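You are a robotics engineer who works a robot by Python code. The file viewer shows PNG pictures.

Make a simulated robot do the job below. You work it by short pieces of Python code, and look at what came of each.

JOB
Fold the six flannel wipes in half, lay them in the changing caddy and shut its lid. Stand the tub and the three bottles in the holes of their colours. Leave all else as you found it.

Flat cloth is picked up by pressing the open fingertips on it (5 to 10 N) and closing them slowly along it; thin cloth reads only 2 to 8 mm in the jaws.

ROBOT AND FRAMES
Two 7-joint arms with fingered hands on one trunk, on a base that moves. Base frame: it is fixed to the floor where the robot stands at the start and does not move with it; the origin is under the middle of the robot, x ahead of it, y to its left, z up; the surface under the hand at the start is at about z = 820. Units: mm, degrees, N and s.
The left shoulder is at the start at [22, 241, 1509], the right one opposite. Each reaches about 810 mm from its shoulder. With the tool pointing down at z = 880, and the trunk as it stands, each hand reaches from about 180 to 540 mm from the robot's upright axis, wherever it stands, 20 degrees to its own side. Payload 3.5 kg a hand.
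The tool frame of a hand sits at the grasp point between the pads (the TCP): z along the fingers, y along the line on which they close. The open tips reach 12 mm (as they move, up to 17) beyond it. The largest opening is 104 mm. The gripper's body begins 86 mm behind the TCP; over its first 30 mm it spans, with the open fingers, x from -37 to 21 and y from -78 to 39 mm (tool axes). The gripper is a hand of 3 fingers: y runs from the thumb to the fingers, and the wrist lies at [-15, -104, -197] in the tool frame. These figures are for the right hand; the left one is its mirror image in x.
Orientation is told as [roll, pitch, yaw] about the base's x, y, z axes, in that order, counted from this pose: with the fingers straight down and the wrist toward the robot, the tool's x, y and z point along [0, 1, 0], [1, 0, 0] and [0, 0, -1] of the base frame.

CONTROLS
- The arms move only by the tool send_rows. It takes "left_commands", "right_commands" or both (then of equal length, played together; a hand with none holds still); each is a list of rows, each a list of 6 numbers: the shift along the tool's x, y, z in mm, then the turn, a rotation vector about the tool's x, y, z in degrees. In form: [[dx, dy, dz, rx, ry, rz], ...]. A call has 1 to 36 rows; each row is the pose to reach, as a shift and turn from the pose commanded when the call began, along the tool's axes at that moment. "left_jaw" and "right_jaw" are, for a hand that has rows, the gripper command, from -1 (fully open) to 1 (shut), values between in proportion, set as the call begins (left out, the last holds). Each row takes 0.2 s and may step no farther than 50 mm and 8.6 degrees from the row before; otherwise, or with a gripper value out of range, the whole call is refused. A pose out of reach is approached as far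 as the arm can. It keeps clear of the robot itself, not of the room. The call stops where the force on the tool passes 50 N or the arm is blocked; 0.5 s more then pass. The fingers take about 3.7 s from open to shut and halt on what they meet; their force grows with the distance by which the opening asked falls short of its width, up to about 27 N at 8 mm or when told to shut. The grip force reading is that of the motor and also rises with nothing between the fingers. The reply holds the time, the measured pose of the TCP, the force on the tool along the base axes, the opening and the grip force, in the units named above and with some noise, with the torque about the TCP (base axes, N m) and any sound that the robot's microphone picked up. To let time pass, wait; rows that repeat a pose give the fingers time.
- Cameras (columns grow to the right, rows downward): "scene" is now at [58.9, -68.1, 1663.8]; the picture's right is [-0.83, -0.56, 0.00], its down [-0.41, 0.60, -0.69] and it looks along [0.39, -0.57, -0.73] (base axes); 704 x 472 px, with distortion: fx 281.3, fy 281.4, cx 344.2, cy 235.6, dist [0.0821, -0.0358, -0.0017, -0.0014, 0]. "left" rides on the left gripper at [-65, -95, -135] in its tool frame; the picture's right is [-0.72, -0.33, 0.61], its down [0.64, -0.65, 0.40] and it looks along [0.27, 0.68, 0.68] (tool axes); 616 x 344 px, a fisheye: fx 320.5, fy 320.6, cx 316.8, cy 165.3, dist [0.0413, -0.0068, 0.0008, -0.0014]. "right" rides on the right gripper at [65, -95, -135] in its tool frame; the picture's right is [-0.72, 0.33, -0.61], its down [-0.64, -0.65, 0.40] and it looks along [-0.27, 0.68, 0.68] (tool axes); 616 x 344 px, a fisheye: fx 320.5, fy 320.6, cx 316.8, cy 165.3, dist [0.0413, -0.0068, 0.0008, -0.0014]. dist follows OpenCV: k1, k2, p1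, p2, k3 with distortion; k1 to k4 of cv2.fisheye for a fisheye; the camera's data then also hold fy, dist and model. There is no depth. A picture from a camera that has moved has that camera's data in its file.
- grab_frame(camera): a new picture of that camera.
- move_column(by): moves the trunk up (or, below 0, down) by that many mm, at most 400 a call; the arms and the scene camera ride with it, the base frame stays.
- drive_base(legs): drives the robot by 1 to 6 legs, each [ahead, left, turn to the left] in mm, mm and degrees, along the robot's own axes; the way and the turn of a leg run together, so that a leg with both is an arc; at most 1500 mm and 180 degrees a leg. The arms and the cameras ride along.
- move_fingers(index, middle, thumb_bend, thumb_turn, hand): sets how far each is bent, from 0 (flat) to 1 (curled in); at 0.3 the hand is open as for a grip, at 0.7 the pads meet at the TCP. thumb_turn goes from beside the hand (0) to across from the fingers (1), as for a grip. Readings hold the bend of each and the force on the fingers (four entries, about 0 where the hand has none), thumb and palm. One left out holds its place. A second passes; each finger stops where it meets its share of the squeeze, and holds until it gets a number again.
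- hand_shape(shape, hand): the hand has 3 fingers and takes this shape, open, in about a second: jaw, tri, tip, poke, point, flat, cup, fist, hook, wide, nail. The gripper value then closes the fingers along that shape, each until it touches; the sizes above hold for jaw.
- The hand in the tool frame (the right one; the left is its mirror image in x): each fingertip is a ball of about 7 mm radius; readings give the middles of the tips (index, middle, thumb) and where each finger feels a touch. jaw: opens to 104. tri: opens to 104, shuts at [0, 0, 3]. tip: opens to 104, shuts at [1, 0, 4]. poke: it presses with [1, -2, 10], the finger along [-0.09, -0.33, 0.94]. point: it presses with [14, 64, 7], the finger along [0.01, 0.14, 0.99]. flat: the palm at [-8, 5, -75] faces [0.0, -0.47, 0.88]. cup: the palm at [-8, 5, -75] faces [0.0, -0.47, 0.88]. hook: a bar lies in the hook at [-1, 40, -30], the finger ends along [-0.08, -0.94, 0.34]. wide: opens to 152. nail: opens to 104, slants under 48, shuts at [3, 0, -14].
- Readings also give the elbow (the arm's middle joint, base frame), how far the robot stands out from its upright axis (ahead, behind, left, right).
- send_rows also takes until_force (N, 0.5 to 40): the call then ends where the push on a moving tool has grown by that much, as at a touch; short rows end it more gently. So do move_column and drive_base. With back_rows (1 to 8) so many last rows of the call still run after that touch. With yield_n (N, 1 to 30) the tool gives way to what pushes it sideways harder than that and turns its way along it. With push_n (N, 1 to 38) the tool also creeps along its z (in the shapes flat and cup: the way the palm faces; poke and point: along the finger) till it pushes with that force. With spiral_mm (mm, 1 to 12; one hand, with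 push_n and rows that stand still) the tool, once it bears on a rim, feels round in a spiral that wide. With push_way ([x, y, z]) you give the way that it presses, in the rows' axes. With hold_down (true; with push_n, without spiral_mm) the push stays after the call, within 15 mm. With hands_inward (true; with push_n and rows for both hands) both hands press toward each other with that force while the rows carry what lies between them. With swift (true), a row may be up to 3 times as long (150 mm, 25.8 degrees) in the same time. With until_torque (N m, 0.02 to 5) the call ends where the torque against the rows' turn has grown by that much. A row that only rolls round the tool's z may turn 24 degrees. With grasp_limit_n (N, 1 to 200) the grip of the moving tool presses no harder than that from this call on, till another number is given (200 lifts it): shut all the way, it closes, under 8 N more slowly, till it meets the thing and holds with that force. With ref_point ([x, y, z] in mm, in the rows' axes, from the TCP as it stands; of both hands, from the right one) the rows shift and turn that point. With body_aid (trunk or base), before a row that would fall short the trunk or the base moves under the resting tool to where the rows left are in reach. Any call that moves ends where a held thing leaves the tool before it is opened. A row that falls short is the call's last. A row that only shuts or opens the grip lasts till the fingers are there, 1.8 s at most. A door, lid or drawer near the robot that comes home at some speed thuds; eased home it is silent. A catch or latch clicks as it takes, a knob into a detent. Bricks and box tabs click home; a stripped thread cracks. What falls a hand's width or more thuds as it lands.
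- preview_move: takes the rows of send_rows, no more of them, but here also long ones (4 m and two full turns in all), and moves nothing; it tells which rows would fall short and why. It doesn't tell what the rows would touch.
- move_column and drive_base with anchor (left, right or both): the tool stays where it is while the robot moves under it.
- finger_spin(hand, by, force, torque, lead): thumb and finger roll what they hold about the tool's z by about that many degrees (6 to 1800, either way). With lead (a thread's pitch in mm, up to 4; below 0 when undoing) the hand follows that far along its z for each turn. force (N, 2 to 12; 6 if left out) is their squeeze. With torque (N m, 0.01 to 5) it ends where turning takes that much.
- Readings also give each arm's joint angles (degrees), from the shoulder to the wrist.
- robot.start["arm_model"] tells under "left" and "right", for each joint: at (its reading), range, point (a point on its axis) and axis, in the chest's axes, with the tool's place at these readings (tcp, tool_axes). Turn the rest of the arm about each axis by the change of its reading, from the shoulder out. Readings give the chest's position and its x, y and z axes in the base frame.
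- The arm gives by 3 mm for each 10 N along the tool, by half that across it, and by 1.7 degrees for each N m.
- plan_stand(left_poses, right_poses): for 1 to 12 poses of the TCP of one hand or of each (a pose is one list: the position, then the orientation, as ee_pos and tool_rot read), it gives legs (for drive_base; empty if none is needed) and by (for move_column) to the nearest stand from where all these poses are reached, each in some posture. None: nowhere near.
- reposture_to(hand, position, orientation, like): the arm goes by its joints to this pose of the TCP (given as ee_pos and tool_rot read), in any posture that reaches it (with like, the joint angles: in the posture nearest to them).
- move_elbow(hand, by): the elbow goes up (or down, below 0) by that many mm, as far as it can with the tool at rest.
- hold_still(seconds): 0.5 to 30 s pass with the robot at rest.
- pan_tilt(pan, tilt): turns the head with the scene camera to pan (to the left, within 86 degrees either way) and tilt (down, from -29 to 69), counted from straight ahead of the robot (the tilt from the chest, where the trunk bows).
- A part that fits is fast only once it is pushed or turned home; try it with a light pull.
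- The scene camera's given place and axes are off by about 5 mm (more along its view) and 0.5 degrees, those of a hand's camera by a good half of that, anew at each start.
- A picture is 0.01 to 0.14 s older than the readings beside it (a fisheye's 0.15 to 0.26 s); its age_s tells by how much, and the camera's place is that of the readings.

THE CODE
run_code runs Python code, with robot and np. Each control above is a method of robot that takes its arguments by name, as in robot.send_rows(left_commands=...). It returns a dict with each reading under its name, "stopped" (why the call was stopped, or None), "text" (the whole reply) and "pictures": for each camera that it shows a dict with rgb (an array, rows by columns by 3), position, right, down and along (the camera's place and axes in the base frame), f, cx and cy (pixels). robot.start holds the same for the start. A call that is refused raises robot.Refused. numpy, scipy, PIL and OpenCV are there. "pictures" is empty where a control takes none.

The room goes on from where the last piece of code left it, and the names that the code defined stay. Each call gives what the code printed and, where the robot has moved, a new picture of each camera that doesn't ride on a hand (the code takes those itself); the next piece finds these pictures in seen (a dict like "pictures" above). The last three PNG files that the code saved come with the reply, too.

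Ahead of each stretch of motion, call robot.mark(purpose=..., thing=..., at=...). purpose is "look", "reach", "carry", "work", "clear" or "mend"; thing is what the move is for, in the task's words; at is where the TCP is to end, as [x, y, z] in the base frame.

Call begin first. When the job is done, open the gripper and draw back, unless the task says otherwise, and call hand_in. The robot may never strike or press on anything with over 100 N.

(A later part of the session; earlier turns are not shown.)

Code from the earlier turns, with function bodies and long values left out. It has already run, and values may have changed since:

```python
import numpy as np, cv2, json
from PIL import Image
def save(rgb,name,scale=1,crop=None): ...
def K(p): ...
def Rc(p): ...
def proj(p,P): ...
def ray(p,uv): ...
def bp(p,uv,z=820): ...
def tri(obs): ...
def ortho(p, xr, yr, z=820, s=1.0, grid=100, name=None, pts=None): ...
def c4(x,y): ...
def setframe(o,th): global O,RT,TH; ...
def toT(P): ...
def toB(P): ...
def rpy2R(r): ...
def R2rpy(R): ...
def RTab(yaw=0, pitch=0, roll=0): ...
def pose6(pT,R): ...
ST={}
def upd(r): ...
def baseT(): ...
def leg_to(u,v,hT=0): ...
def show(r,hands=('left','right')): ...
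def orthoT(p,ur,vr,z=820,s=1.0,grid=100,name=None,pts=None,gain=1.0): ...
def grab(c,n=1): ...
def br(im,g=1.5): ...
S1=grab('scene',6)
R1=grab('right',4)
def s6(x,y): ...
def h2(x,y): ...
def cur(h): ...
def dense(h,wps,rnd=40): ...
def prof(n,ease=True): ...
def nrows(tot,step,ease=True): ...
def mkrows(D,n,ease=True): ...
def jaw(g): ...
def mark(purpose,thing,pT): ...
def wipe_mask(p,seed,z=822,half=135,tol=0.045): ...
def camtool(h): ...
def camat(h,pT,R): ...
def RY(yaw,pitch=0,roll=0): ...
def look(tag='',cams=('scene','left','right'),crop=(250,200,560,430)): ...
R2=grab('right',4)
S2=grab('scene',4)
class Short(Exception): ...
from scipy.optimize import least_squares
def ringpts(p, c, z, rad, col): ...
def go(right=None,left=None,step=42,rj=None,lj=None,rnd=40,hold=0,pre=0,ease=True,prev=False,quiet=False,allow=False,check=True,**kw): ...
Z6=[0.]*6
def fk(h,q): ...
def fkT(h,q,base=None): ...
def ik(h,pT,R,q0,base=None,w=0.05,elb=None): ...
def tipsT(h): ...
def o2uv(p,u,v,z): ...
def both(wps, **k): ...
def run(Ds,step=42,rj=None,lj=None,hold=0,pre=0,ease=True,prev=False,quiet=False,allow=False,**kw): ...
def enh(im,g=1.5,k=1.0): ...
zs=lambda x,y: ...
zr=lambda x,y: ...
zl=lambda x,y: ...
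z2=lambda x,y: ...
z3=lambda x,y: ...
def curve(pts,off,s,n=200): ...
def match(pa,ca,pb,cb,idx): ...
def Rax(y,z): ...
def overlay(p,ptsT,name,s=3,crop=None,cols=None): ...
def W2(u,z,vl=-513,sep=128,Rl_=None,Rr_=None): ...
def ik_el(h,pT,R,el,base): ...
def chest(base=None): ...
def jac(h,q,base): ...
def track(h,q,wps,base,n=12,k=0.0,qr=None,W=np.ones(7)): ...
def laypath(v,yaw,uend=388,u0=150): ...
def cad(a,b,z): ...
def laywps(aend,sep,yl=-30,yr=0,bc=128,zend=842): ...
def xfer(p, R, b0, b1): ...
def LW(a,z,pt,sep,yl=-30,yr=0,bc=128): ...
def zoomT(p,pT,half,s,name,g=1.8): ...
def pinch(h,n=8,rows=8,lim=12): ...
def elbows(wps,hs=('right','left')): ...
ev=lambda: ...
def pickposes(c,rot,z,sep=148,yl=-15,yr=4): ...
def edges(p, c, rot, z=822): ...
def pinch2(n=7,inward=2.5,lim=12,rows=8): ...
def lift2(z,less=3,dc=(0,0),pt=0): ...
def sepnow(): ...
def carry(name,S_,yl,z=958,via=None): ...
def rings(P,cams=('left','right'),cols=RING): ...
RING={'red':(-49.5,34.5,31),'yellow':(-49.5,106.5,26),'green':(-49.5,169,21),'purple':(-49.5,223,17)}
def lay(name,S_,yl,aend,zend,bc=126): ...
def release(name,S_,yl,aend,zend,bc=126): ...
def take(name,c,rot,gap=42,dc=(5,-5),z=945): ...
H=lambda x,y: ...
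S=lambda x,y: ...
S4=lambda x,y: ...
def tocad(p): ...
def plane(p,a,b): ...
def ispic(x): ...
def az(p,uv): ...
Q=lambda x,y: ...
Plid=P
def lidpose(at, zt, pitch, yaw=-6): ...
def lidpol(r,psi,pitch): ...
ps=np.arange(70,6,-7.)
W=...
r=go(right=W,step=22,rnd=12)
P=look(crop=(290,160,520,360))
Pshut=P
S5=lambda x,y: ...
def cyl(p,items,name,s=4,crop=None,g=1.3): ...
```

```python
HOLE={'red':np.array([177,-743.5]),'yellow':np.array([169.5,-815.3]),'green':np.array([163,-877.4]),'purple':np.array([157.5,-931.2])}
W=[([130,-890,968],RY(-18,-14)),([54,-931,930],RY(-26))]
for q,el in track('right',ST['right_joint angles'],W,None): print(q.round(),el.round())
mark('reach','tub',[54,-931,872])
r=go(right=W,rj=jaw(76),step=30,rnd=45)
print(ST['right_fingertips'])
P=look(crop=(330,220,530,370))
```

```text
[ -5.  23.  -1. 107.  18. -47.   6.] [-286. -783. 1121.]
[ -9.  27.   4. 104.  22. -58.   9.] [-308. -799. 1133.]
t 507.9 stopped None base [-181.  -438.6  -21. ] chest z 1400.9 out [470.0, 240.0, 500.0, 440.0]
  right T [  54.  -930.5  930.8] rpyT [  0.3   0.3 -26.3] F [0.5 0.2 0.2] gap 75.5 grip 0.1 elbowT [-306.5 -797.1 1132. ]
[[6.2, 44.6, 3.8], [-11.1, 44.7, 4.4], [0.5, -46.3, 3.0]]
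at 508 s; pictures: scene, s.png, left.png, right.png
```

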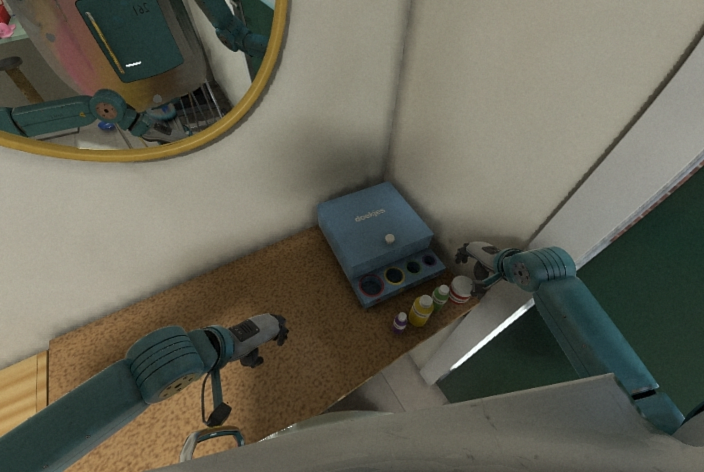

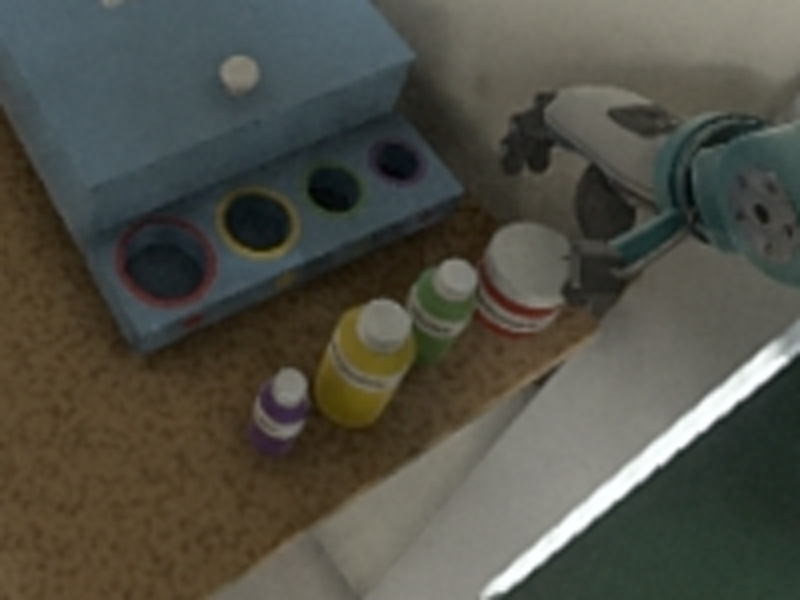

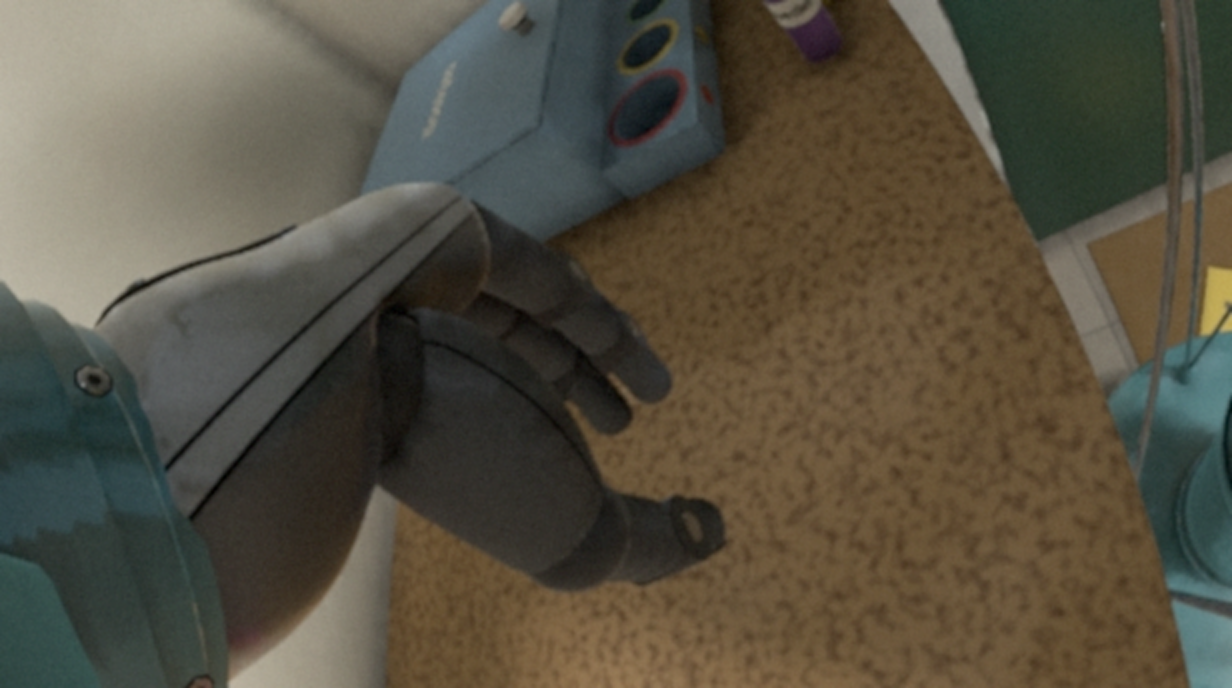

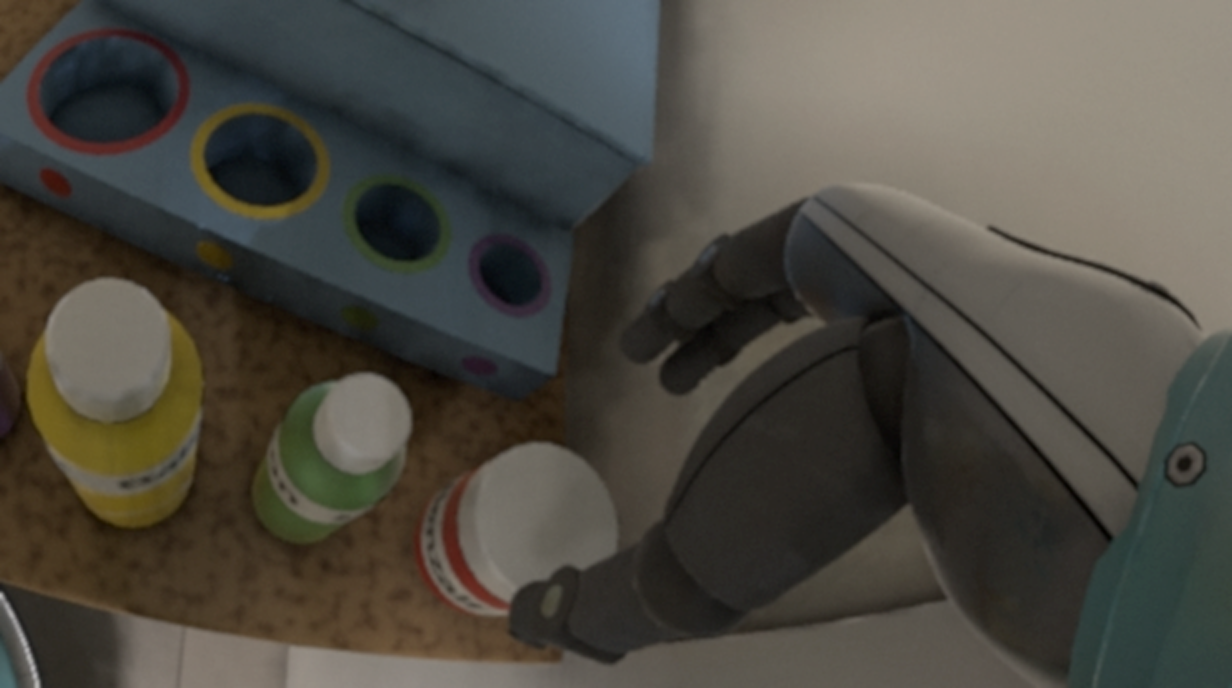

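```python
Ph=dict(P);Ph['right']=grab('right',4)
for col in HOLE:
    print(col,ringpts(Ph['right'],HOLE[col],854,RING[col][2],col))
p=Ph['right']
def crop_(p,box,s,name,g=1.0):
    im=p['rgb'][box[1]:box[3],box[0]:box[2]].astype(float);lo,hi=np.percentile(im,0.5),np.percentile(im,99.8)
    save((np.clip((im-lo)/(hi-lo),0,1)**(1/g)*255).astype(np.uint8),name,s)
crop_(p,(195,210,325,320),9,'a.png',1.2);crop_(p,(0,130,215,280),7,'b.png',1.2);crop_(p,(0,0,300,170),5,'c.png',1.3)
print(toT(p['position']))
```

```text
red (array([ 177.4, -742.4]), np.float64(31.4), 60)
yellow (array([ 170.2, -814.2]), np.float64(25.7), 60)
green (array([ 163.7, -876.2]), np.float64(21.1), 60)
purple (array([ 158.4, -930.4]), np.float64(17.5), 60)
[  -2.1 -830.9 1066.4]
at 508 s; pictures: a.png, b.png, c.png
```

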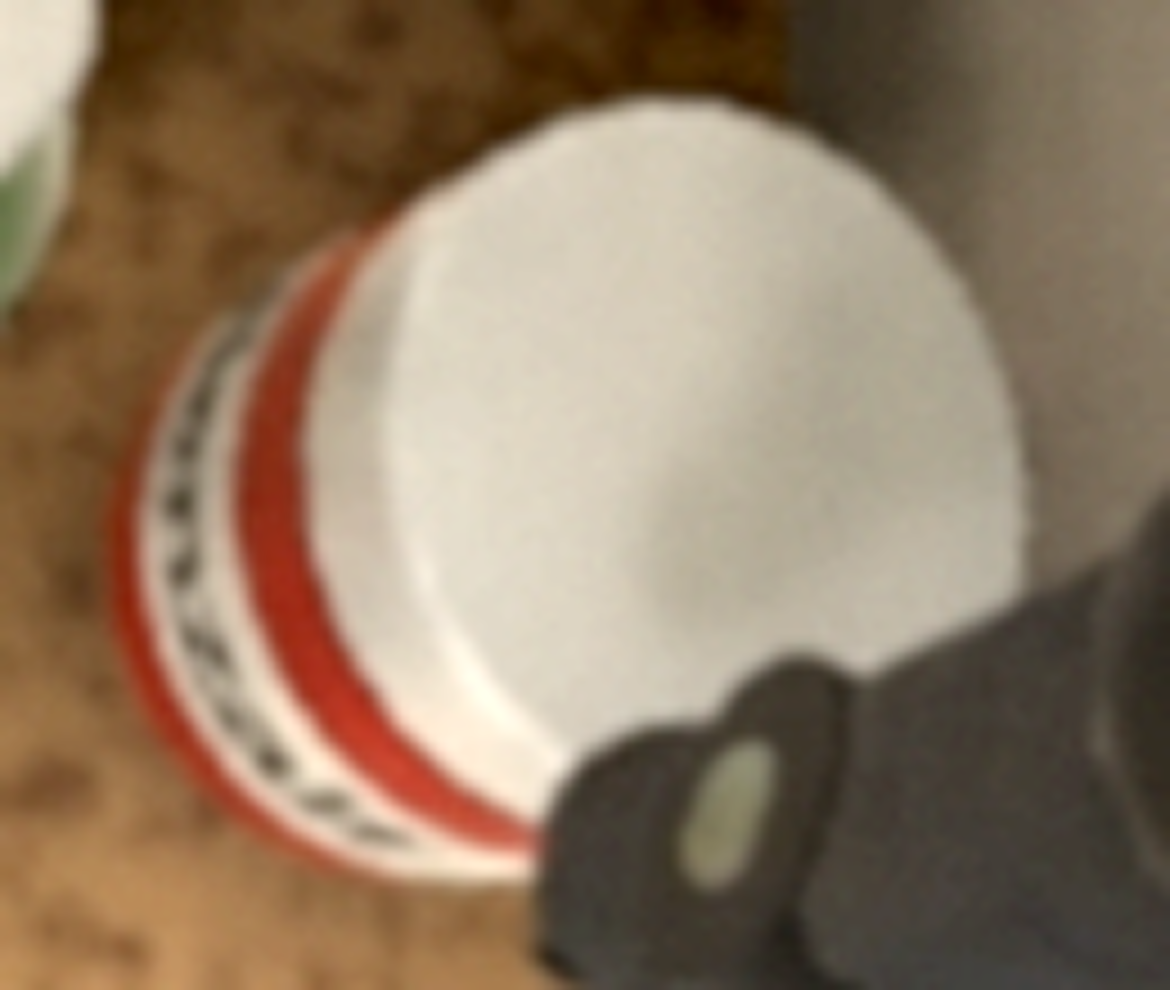

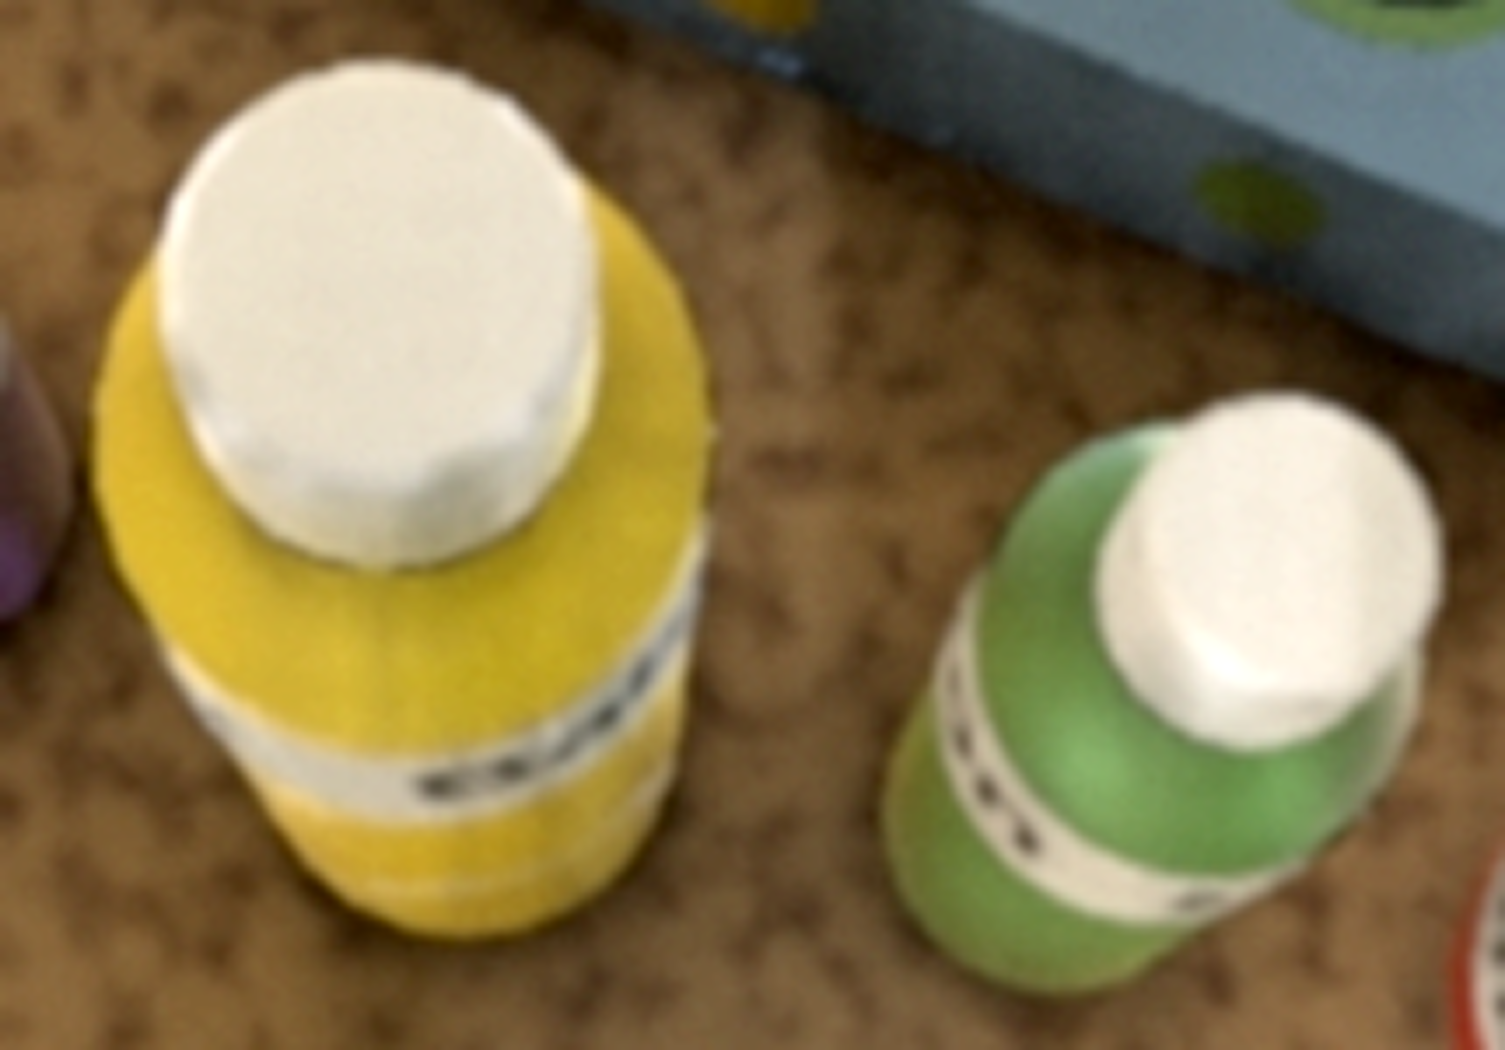

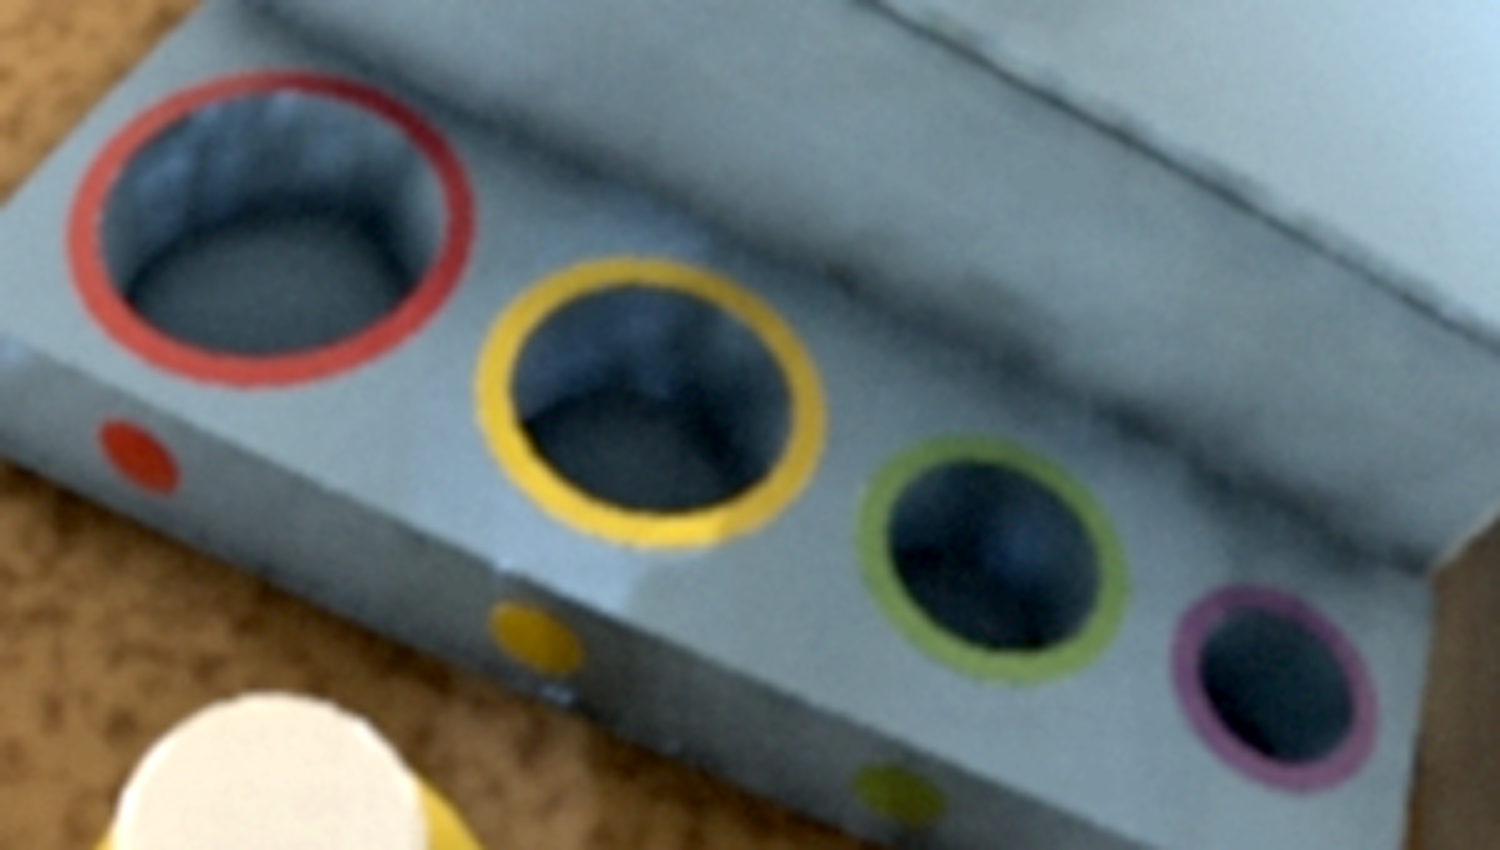

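```python
def px(pts,o,s): return (np.array(pts,float)+.5)/s-.5+np.array(o)
def circ(p,uv,z):
    X=toT(bp(p,uv,z))[:,:2];f=least_squares(lambda x:np.linalg.norm(X-x[:2],axis=1)-x[2],np.r_[X.mean(0),15]);return f.x.round(1),np.abs(f.fun).max().round(1)
def fitobj(p,top,base,others,c0,z0,r0,lab=()):
    # common axis; base at z=821 and label circles share the body's radius
    def f(x):
        c=x[:2];e=[np.linalg.norm(toT(bp(p,top,x[2]))[:,:2]-c,axis=1)-x[3],np.linalg.norm(toT(bp(p,base,821))[:,:2]-c,axis=1)-x[4]]
        for i,o in enumerate(others): e.append(np.linalg.norm(toT(bp(p,o,x[5+i]))[:,:2]-c,axis=1)-x[3])
        for i,o in enumerate(lab): e.append(np.linalg.norm(toT(bp(p,o,x[5+len(others)+i]))[:,:2]-c,axis=1)-x[4]-0.2)
        return np.concatenate(e)
    s=least_squares(f,np.r_[c0,z0,r0,r0,[z0-12]*len(others),[z0-35]*len(lab)]);return s.x.round(1),np.abs(s.fun).max().round(1)
A=lambda q:px(q,(195,210),9);B=lambda q:px(q,(0,130),7)
ttop=A([(430,195),(520,140),(600,108),(690,97),(780,118),(870,180),(950,270),(1005,390),(1028,500),(1023,580),(400,300),(385,420),(405,540),(460,660),(540,750)])
print('tub c,ztop,rtop,rbody,...',fitobj(p,ttop,A([(125,480),(108,530),(112,620),(150,715),(230,810),(310,860)]),[A([(350,270),(310,360),(303,450),(320,580),(390,720),(470,790),(535,822)])],[52,-933],886,27,[A([(330,255),(255,370),(232,470),(250,610),(330,745),(430,830),(520,855)]),A([(165,420),(140,510),(145,610),(190,720),(270,820),(380,872)])]))
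for z in(875,880,886):print(z,circ(p,ttop,z))
ytop=B([(162,270),(190,190),(260,100),(370,60),(470,82),(550,150),(590,230),(590,320),(540,410),(450,460),(370,478),(270,455),(200,380)])
print('yellow',fitobj(p,ytop,B([(290,860),(350,912),(450,940),(550,920),(630,850),(672,780)]),[B([(200,450),(280,540),(380,568),(480,545),(560,470)])],[56,-800],929,15,[B([(170,650),(250,715),(400,752),(540,715),(650,620)])]))
gtop=B([(1170,440),(1220,405),(1290,393),(1370,425),(1425,495),(1442,570),(1410,650),(1320,690),(1230,680),(1150,590),(1135,510)])
print('green',fitobj(p,gtop,B([(888,770),(885,830),(920,905),(990,975),(1060,995),(1130,975)]),[B([(1098,580),(1120,660),(1180,725),(1250,748),(1320,730)])],[59,-863],918,13,[B([(985,590),(985,690),(1040,800),(1130,862),(1220,875),(1290,860)])]))
# cross-check of the heights with the earlier picture from another place
for nm,a,b in(('yellow',B([(378,268)])[0],Q(388,630)),('green',B([(1288,542)])[0],Q(552,746))):
    X,e=tri([(p,a),(R1,b)]);print(nm,toT(X).round(1),e)
S6=lambda x,y:((x+.5)/4-.5+330,(y+.5)/4-.5+220)
for nm,a,b in(('yellow',B([(378,268)])[0],S6(387,320)),('green',B([(1288,542)])[0],S6(458,276))):
    X,e=tri([(p,a),(Ph['scene'],b)]);print(nm,toT(X).round(1),e)
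```

```text
tub c,ztop,rtop,rbody,... (array([  46.5, -940.1,  879.1,   28.3,   28.6,  864.1,  851.7,  829.2]), np.float64(1.8))
875 (array([  48. , -942.4,   28.7]), np.float64(1.7))
880 (array([  46.7, -939.4,   28. ]), np.float64(1.6))
886 (array([  45.1, -935.9,   27.1]), np.float64(1.6))
yellow (array([  51.3, -801.3,  928.8,   13.5,   23.8,  911.7,  906.8]), np.float64(0.9))
green (array([  54.3, -864.8,  918.7,   11.1,   18.3,  904.7,  891.8]), np.float64(0.7))
yellow [  52.  -801.7  928. ] [0.5, 0.5]
green [  57.1 -866.2  912.3] [0.5, 0.5]
yellow [  54.3 -802.   928.8] [2.9, 2.9]
green [  58.9 -866.6  913.3] [2.5, 2.5]
at 508 s; pictures: none, as the robot has not moved
```

```python
c875=circ(p,ttop,880)[0];uvc=proj(p,toB([c875[0],c875[1],880]))[0]
for sp,uv in((Plid['scene'],S4(1257,903)),(S1,Q(1268,797)),(S2,Q(1441,826))):
    X,e=tri([(p,uvc),(sp,uv)]);print('tub top',toT(X).round(1),e)
def silh(p,l,r):
    o=toT(p['position'])[:2];a=[np.arctan2(*(ray(p,q)@RT)[:,[1,0]].T) for q in(l,r)]
    return np.degrees(a[0]).round(1),np.degrees(a[1]).round(1)
o=toT(p['position'])[:2]
for nm,l,r_,c in(('yellow',B([(135,600),(200,710),(260,805)]),B([(708,520),(693,620),(680,740)]),[52,-801.6]),('green',B([(985,570),(935,665),(900,735)]),B([(1385,770),(1300,860),(1190,930)]),[56.5,-866]),('tub',A([(330,240),(230,315),(180,365)]),A([(430,882),(520,880)]),[46,-938])):
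    a,b=silh(p,l,r_);d=np.linalg.norm(c-o);print(nm,a,b,'centre az',np.degrees(np.arctan2(*(c-o)[::-1])).round(1),'r',(d*np.sin(np.radians(abs(a.mean()-b.mean())/2))).round(1))
for col in HOLE:
    print(col,[(nm,ringpts(pp,HOLE[col],z,RING[col][2],col)[:2]) for z in(850,854,858) for nm,pp in(('h',p),)])
print('red, earlier view',[ringpts(Pshut['right'],HOLE['red'],z,31,'red')[:2] for z in(850,854,858)])
print('red, left cam',[ringpts(Ph['left'],HOLE['red'],z,31,'red')[:2] for z in(850,854,858)])
items=[([46,-938],27.5,882,(255,0,0)),([46,-938],27,821,(0,0,255)),([52,-801.6],13.5,928,(255,0,0)),([52,-801.6],21.5,821,(0,0,255)),([52,-801.6],21.5,900,(0,0,255)),([56.5,-866],11.5,914,(255,0,0)),([56.5,-866],17,821,(0,0,255)),([56.5,-866],17,890,(0,0,255))]
cyl(p,items,'a.png',5,(0,120,330,330))
cyl(Plid['scene'],items,'b.png',10,(380,260,490,345))
```

```text
tub top [  56.2 -958.4  848.9] [1.5, 1.5]
tub top [  46.5 -939.7  879.9] [0.3, 0.3]
tub top [  43.4 -931.6  893.6] [0.2, 0.2]
yellow [51.1 51.4 51.8] [6.5 6.8 6.8] centre az 28.4 r 23.4
green [-15.  -14.8 -14.8] [-45.5 -47.3 -47. ] centre az -30.9 r 18.7
tub [-51.9 -52.6 -53.5] [-80.1 -80.4] centre az -65.8 r 28.0
red [('h', (array([ 180.8, -740.7]), np.float64(32.0))), ('h', (array([ 177.4, -742.4]), np.float64(31.4))), ('h', (array([ 174.1, -744. ]), np.float64(30.8)))]
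yellow [('h', (array([ 173.5, -813.9]), np.float64(26.2))), ('h', (array([ 170.2, -814.2]), np.float64(25.7))), ('h', (array([ 167. , -814.6]), np.float64(25.2)))]
green [('h', (array([ 166.9, -877. ]), np.float64(21.5))), ('h', (array([ 163.7, -876.2]), np.float64(21.1))), ('h', (array([ 160.6, -875.3]), np.float64(20.7)))]
purple [('h', (array([ 161.4, -932.2]), np.float64(17.8))), ('h', (array([ 158.4, -930.4]), np.float64(17.5))), ('h', (array([ 155.4, -928.5]), np.float64(17.1)))]
red, earlier view [(array([ 177.6, -741.8]), np.float64(31.8)), (array([ 175.1, -742.2]), np.float64(31.0)), (array([ 172.5, -742.5]), np.float64(30.2))]
red, left cam [(array([ 182.4, -751.1]), np.float64(31.5)), (array([ 179.9, -744.8]), np.float64(31.0)), (array([ 177.5, -738.5]), np.float64(30.4))]
at 508 s; pictures: a.png, b.png
```

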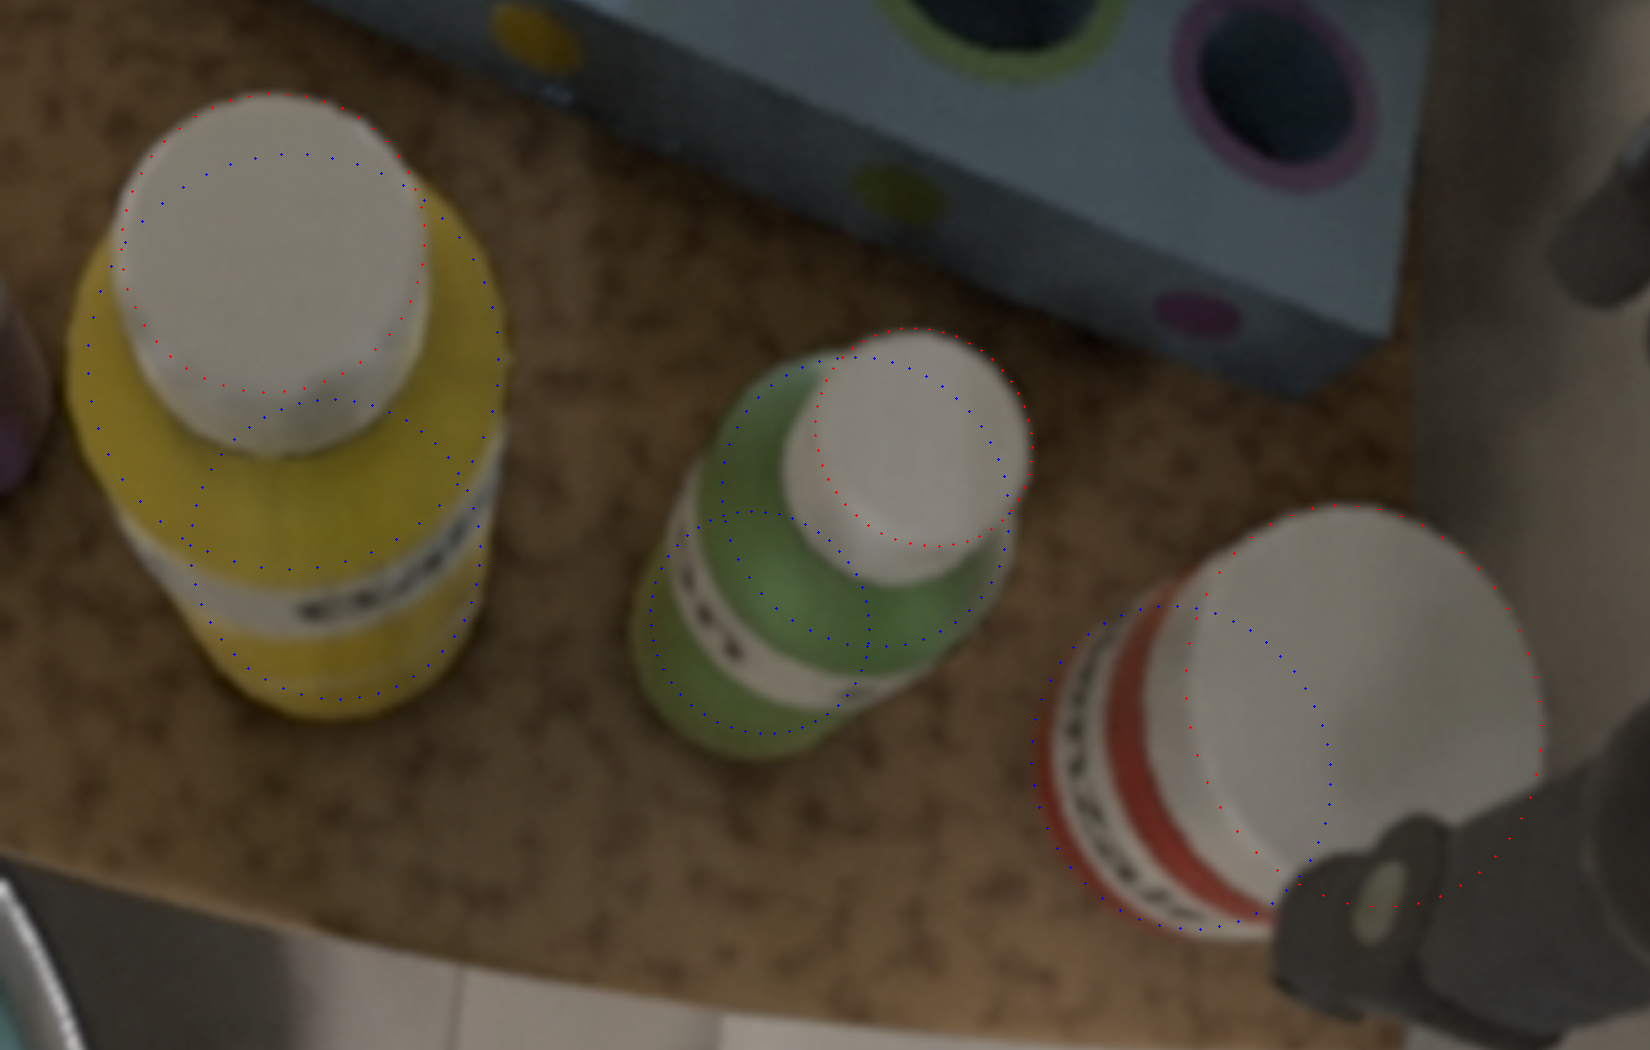

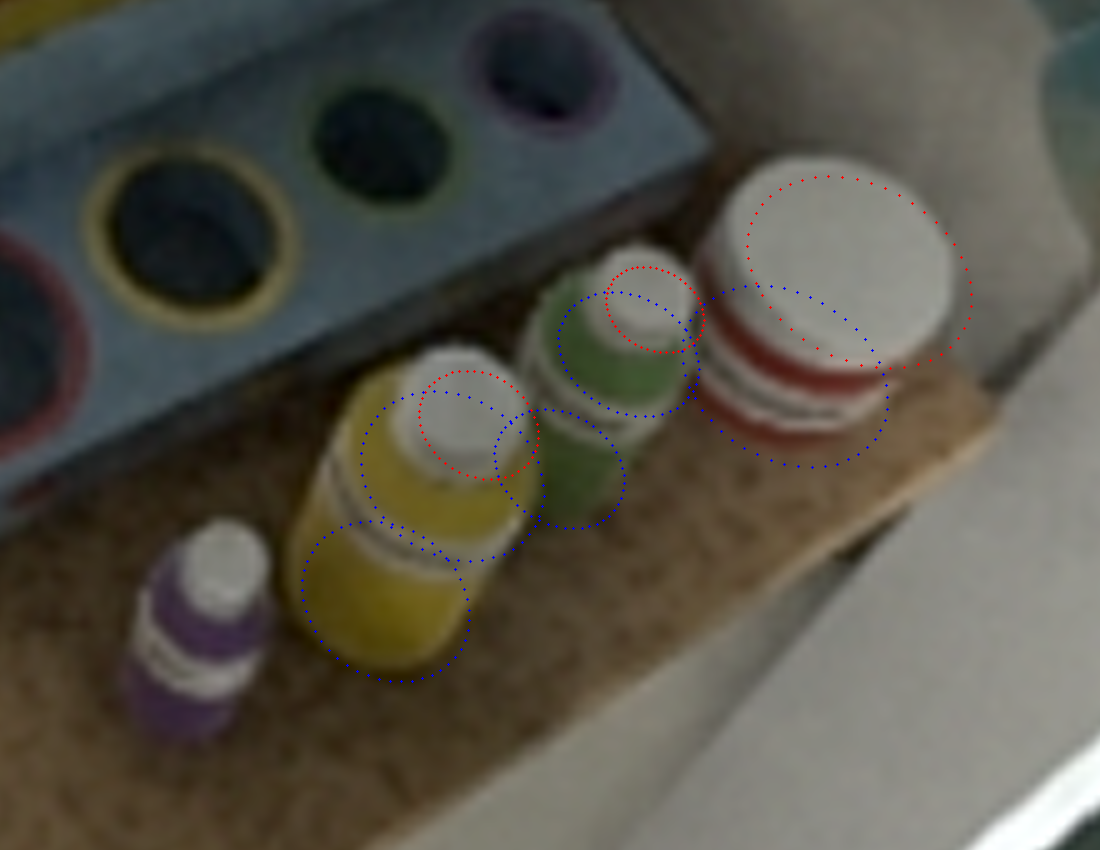

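```python
HOLE={'red':np.array([177,-742.6]),'yellow':np.array([169.7,-814.3]),'green':np.array([163.2,-876.1]),'purple':np.array([157.9,-930.1])}
for ye in(-78,-68):
    W=[([47,-937.7,875],RY(-26)),([52,-936,930],RY(-26)),([122,-912,932],RY(-38)),([142,-825,932],RY(-58)),([178,-742,914],RY(ye)),([178,-742,878],RY(ye))]
    print(go(right=W,prev=True))
    for q,el in track('right',ST['right_joint angles'],W,None): print(q.round(),el.round())
```

```text
13 rows: every row is in reach
True
[ -8.  25.   3.  93.  23. -47.   5.] [-302. -790. 1128.]
[ -9.  28.   5. 104.  23. -57.   8.] [-308. -800. 1133.]
[  3.  15.  -0.  98.   3. -65.  21.] [-231. -762. 1111.]
[  4.  -3.  -6.  99. -28. -74.  43.] [-195. -670. 1101.]
[ 10. -18. -10.  81. -51. -80.  71.] [-136. -607. 1124.]
[ 11. -17.  -9.  73. -51. -75.  77.] [-133. -614. 1123.]
12 rows: every row is in reach
True
[ -8.  25.   3.  93.  23. -47.   5.] [-302. -790. 1128.]
[ -9.  28.   5. 104.  23. -57.   8.] [-308. -800. 1133.]
[  3.  15.  -0.  98.   3. -65.  21.] [-231. -762. 1111.]
[  4.  -3.  -6.  99. -28. -74.  43.] [-195. -670. 1101.]
[  8. -15. -12.  85. -46. -76.  62.] [-153. -616. 1116.]
[  9. -14. -11.  77. -46. -71.  67.] [-151. -622. 1116.]
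at 508 s; pictures: scene
```

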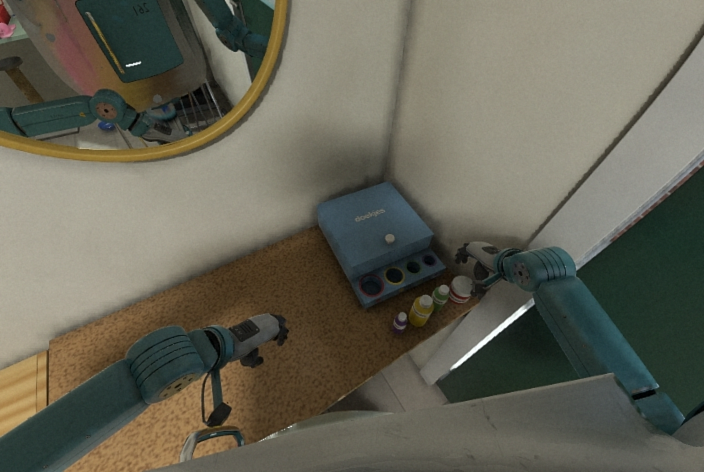

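```python
mark('reach','tub',[47,-937.7,875])
r=go(right=[([47.5,-937.2,900],RY(-26)),([47,-937.7,875],RY(-26))],step=20,rnd=15)
def grip(f=15):
    r=robot.send_rows(right_commands=[Z6] if np.ndim(Z6)==1 else Z6,right_jaw=1.0,grasp_limit_n=f);show(r,['right'])
    print([l for l in r['text'].split('\n') if l.startswith('right') and any(w in l for w in('touch','finger'))]);return r
if np.linalg.norm(ST['right_wrist_force'])<5: r=grip(15)
P=look(crop=(330,220,530,370),cams=('scene','right'))
```

```text
t 509.1 stopped None base [-181.  -438.6  -21. ] chest z 1400.9 out [460.0, 240.0, 500.0, 440.0]
  right T [  47.5 -937.   874.8] rpyT [ -0.3  -0.2 -25.6] F [-0.1 -0.   0.7] gap 75.5 grip 0.0 elbowT [-303.2 -790.8 1128. ]
t 511.0 stopped None base [-181.  -438.6  -21. ] chest z 1400.9 out [460.0, 240.0, 500.0, 440.0]
  right T [  47.3 -937.2  874.9] rpyT [ -0.3  -0.2 -25.7] F [-0.1  0.4  0.6] gap 48.2 grip 15.2 elbowT [-303.5 -789.8 1128. ]
  > left_mean force: [0.13, -0.07, 0.66]
  > right_mean force: [0.09, 0.12, 0.73]
['right_finger_gap: 48.2', 'right_finger forces: [8.7, 5.1, 0.1, 0.0, 14.3, 0.0]', 'right_fingertips: [[5.9, 31.0, 3.7], [-10.3, 31.4, 3.4], [0.9, -32.1, 3.1]]', 'right_touch: [[5.7, 26.5, 4.4], [-10.4, 25.9, 4.1], [0.0, -27.5, 3.2]]']
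at 511 s; pictures: scene, s.png, right.png
```

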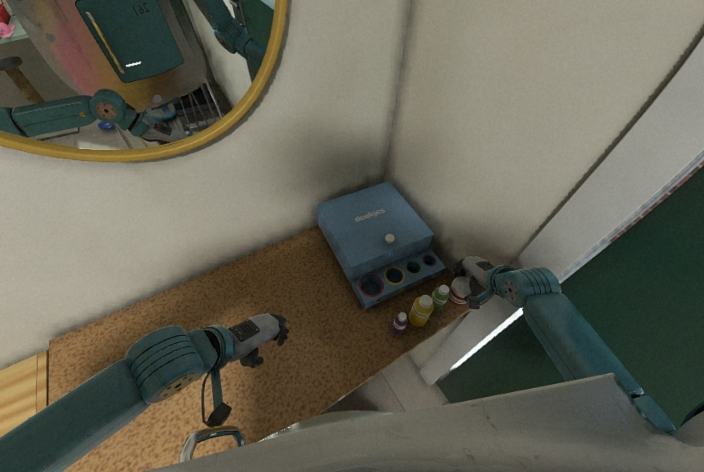

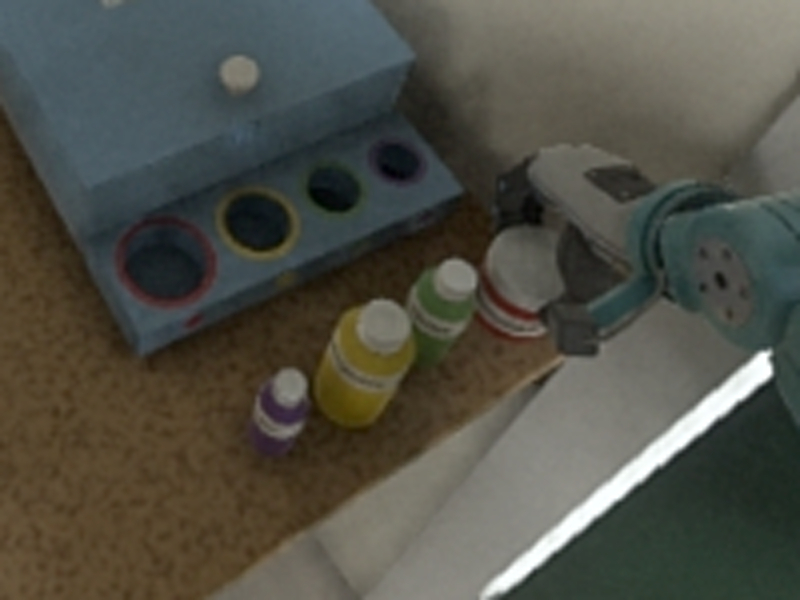

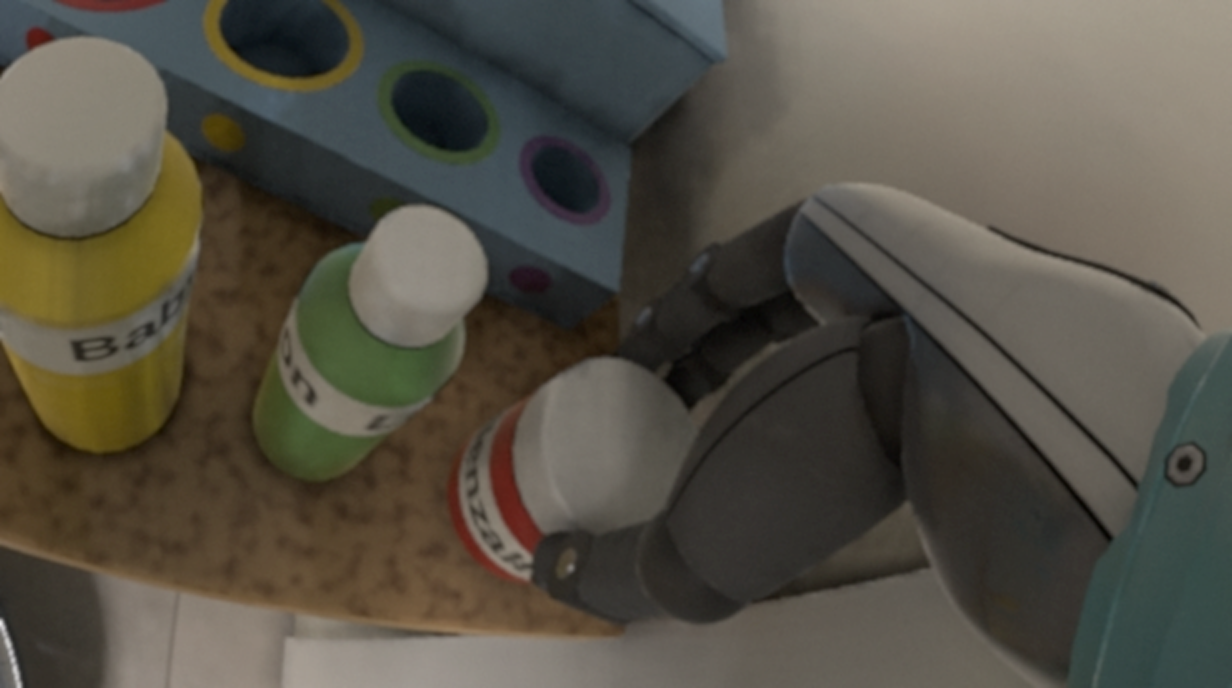

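```python
Pg=dict(P);Pg['right']=grab('right',4);Pg['pose']=cur('right')
def over(col,z,R,off): return np.r_[HOLE[col]-(RT.T@R@np.array([off[0],off[1],0]))[:2],z]
Re=RY(-75);pe=over('red',914,Re,(-1.3,-0.2));print(pe)
W=[([49,-936.5,925],RY(-26)),([120,-912,933],RY(-38)),([143,-825,933],RY(-58)),(pe+[-4,-2,17],RY(-74)),(pe,Re)]
mark('carry','tub',over('red',878,Re,(-1.3,-0.2)))
r=go(right=W,step=26,rnd=25,hold=1)
print([l for l in r['text'].split('\n') if l.startswith('right') and any(w in l for w in('touch','finger'))])
P=look(crop=(300,220,500,370))
```

```text
[ 178.3 -742.5  914. ]
t 514.5 stopped None base [-181.  -438.6  -21. ] chest z 1400.7 out [490.0, 240.0, 500.0, 300.0]
  right T [ 179.2 -743.6  914. ] rpyT [ -0.    0.2 -75.1] F [ 0.1  0.  -0.9] gap 47.9 grip 15.0 elbowT [-138.4 -691.6 1115. ]
['right_finger_gap: 47.9', 'right_finger forces: [8.4, 6.3, 0.0, 0.0, 14.5, 0.0]', 'right_fingertips: [[5.9, 31.0, 3.7], [-10.3, 31.4, 3.4], [0.9, -32.1, 3.1]]', 'right_touch: [[5.9, 26.5, 4.0], [-10.0, 25.7, 4.0], [0.1, -27.0, 3.4]]']
at 515 s; pictures: scene, s.png, left.png, right.png
```

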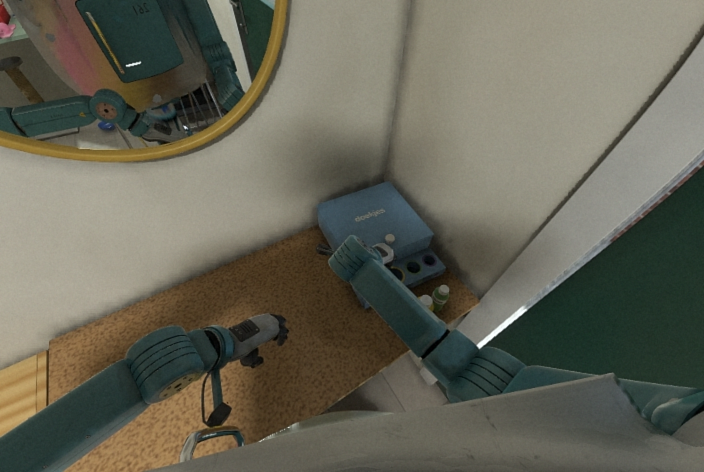

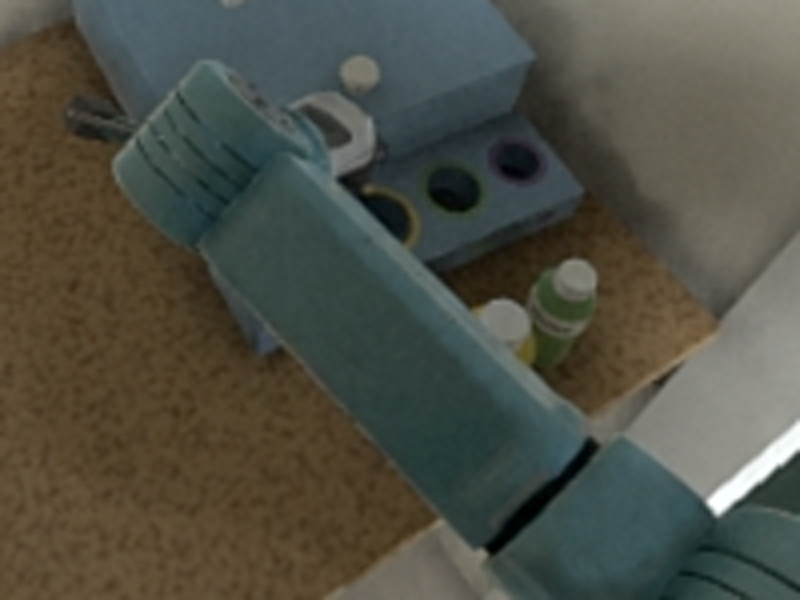

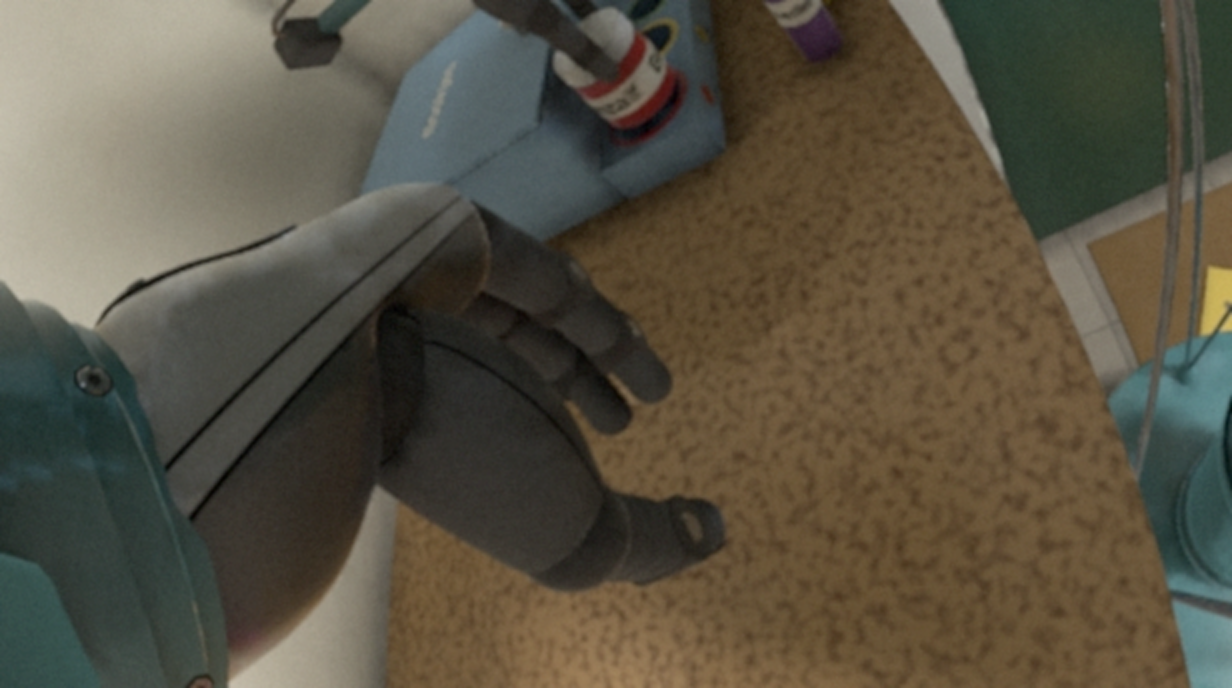

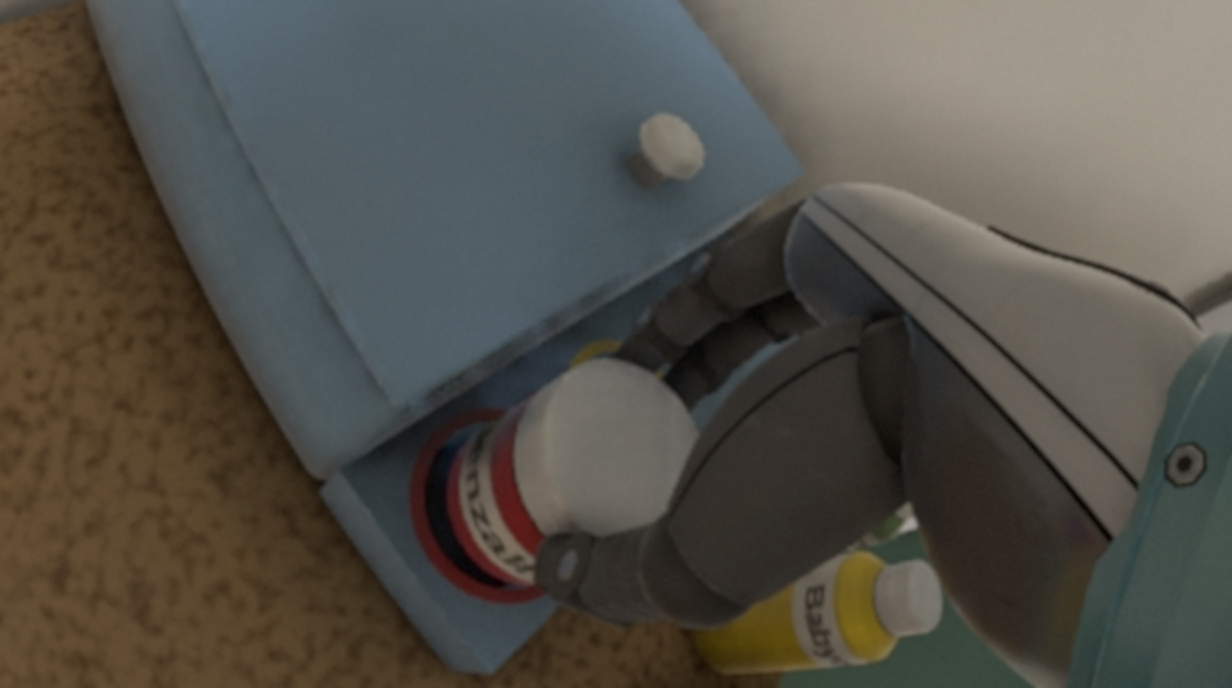

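```python
P['right']=grab('right',4);P['left']=grab('left',6)
crop_(P['right'],(195,190,305,310),9,'a.png',1.3);crop_(P['left'],(270,0,360,85),12,'b.png',1.3)
crop_(Pg['right'],(195,190,305,310),9,'c.png',1.3)
print(ringpts(P['right'],HOLE['red'],855,31,'red'),toT(P['right']['position']),toT(P['left']['position']))
```

```text
(array([ 180.3, -739.7]), np.float64(31.9), 29) [ 217.2 -635.  1048.9] [  36.7 -382.6 1085. ]
at 515 s; pictures: a.png, b.png, c.png
```

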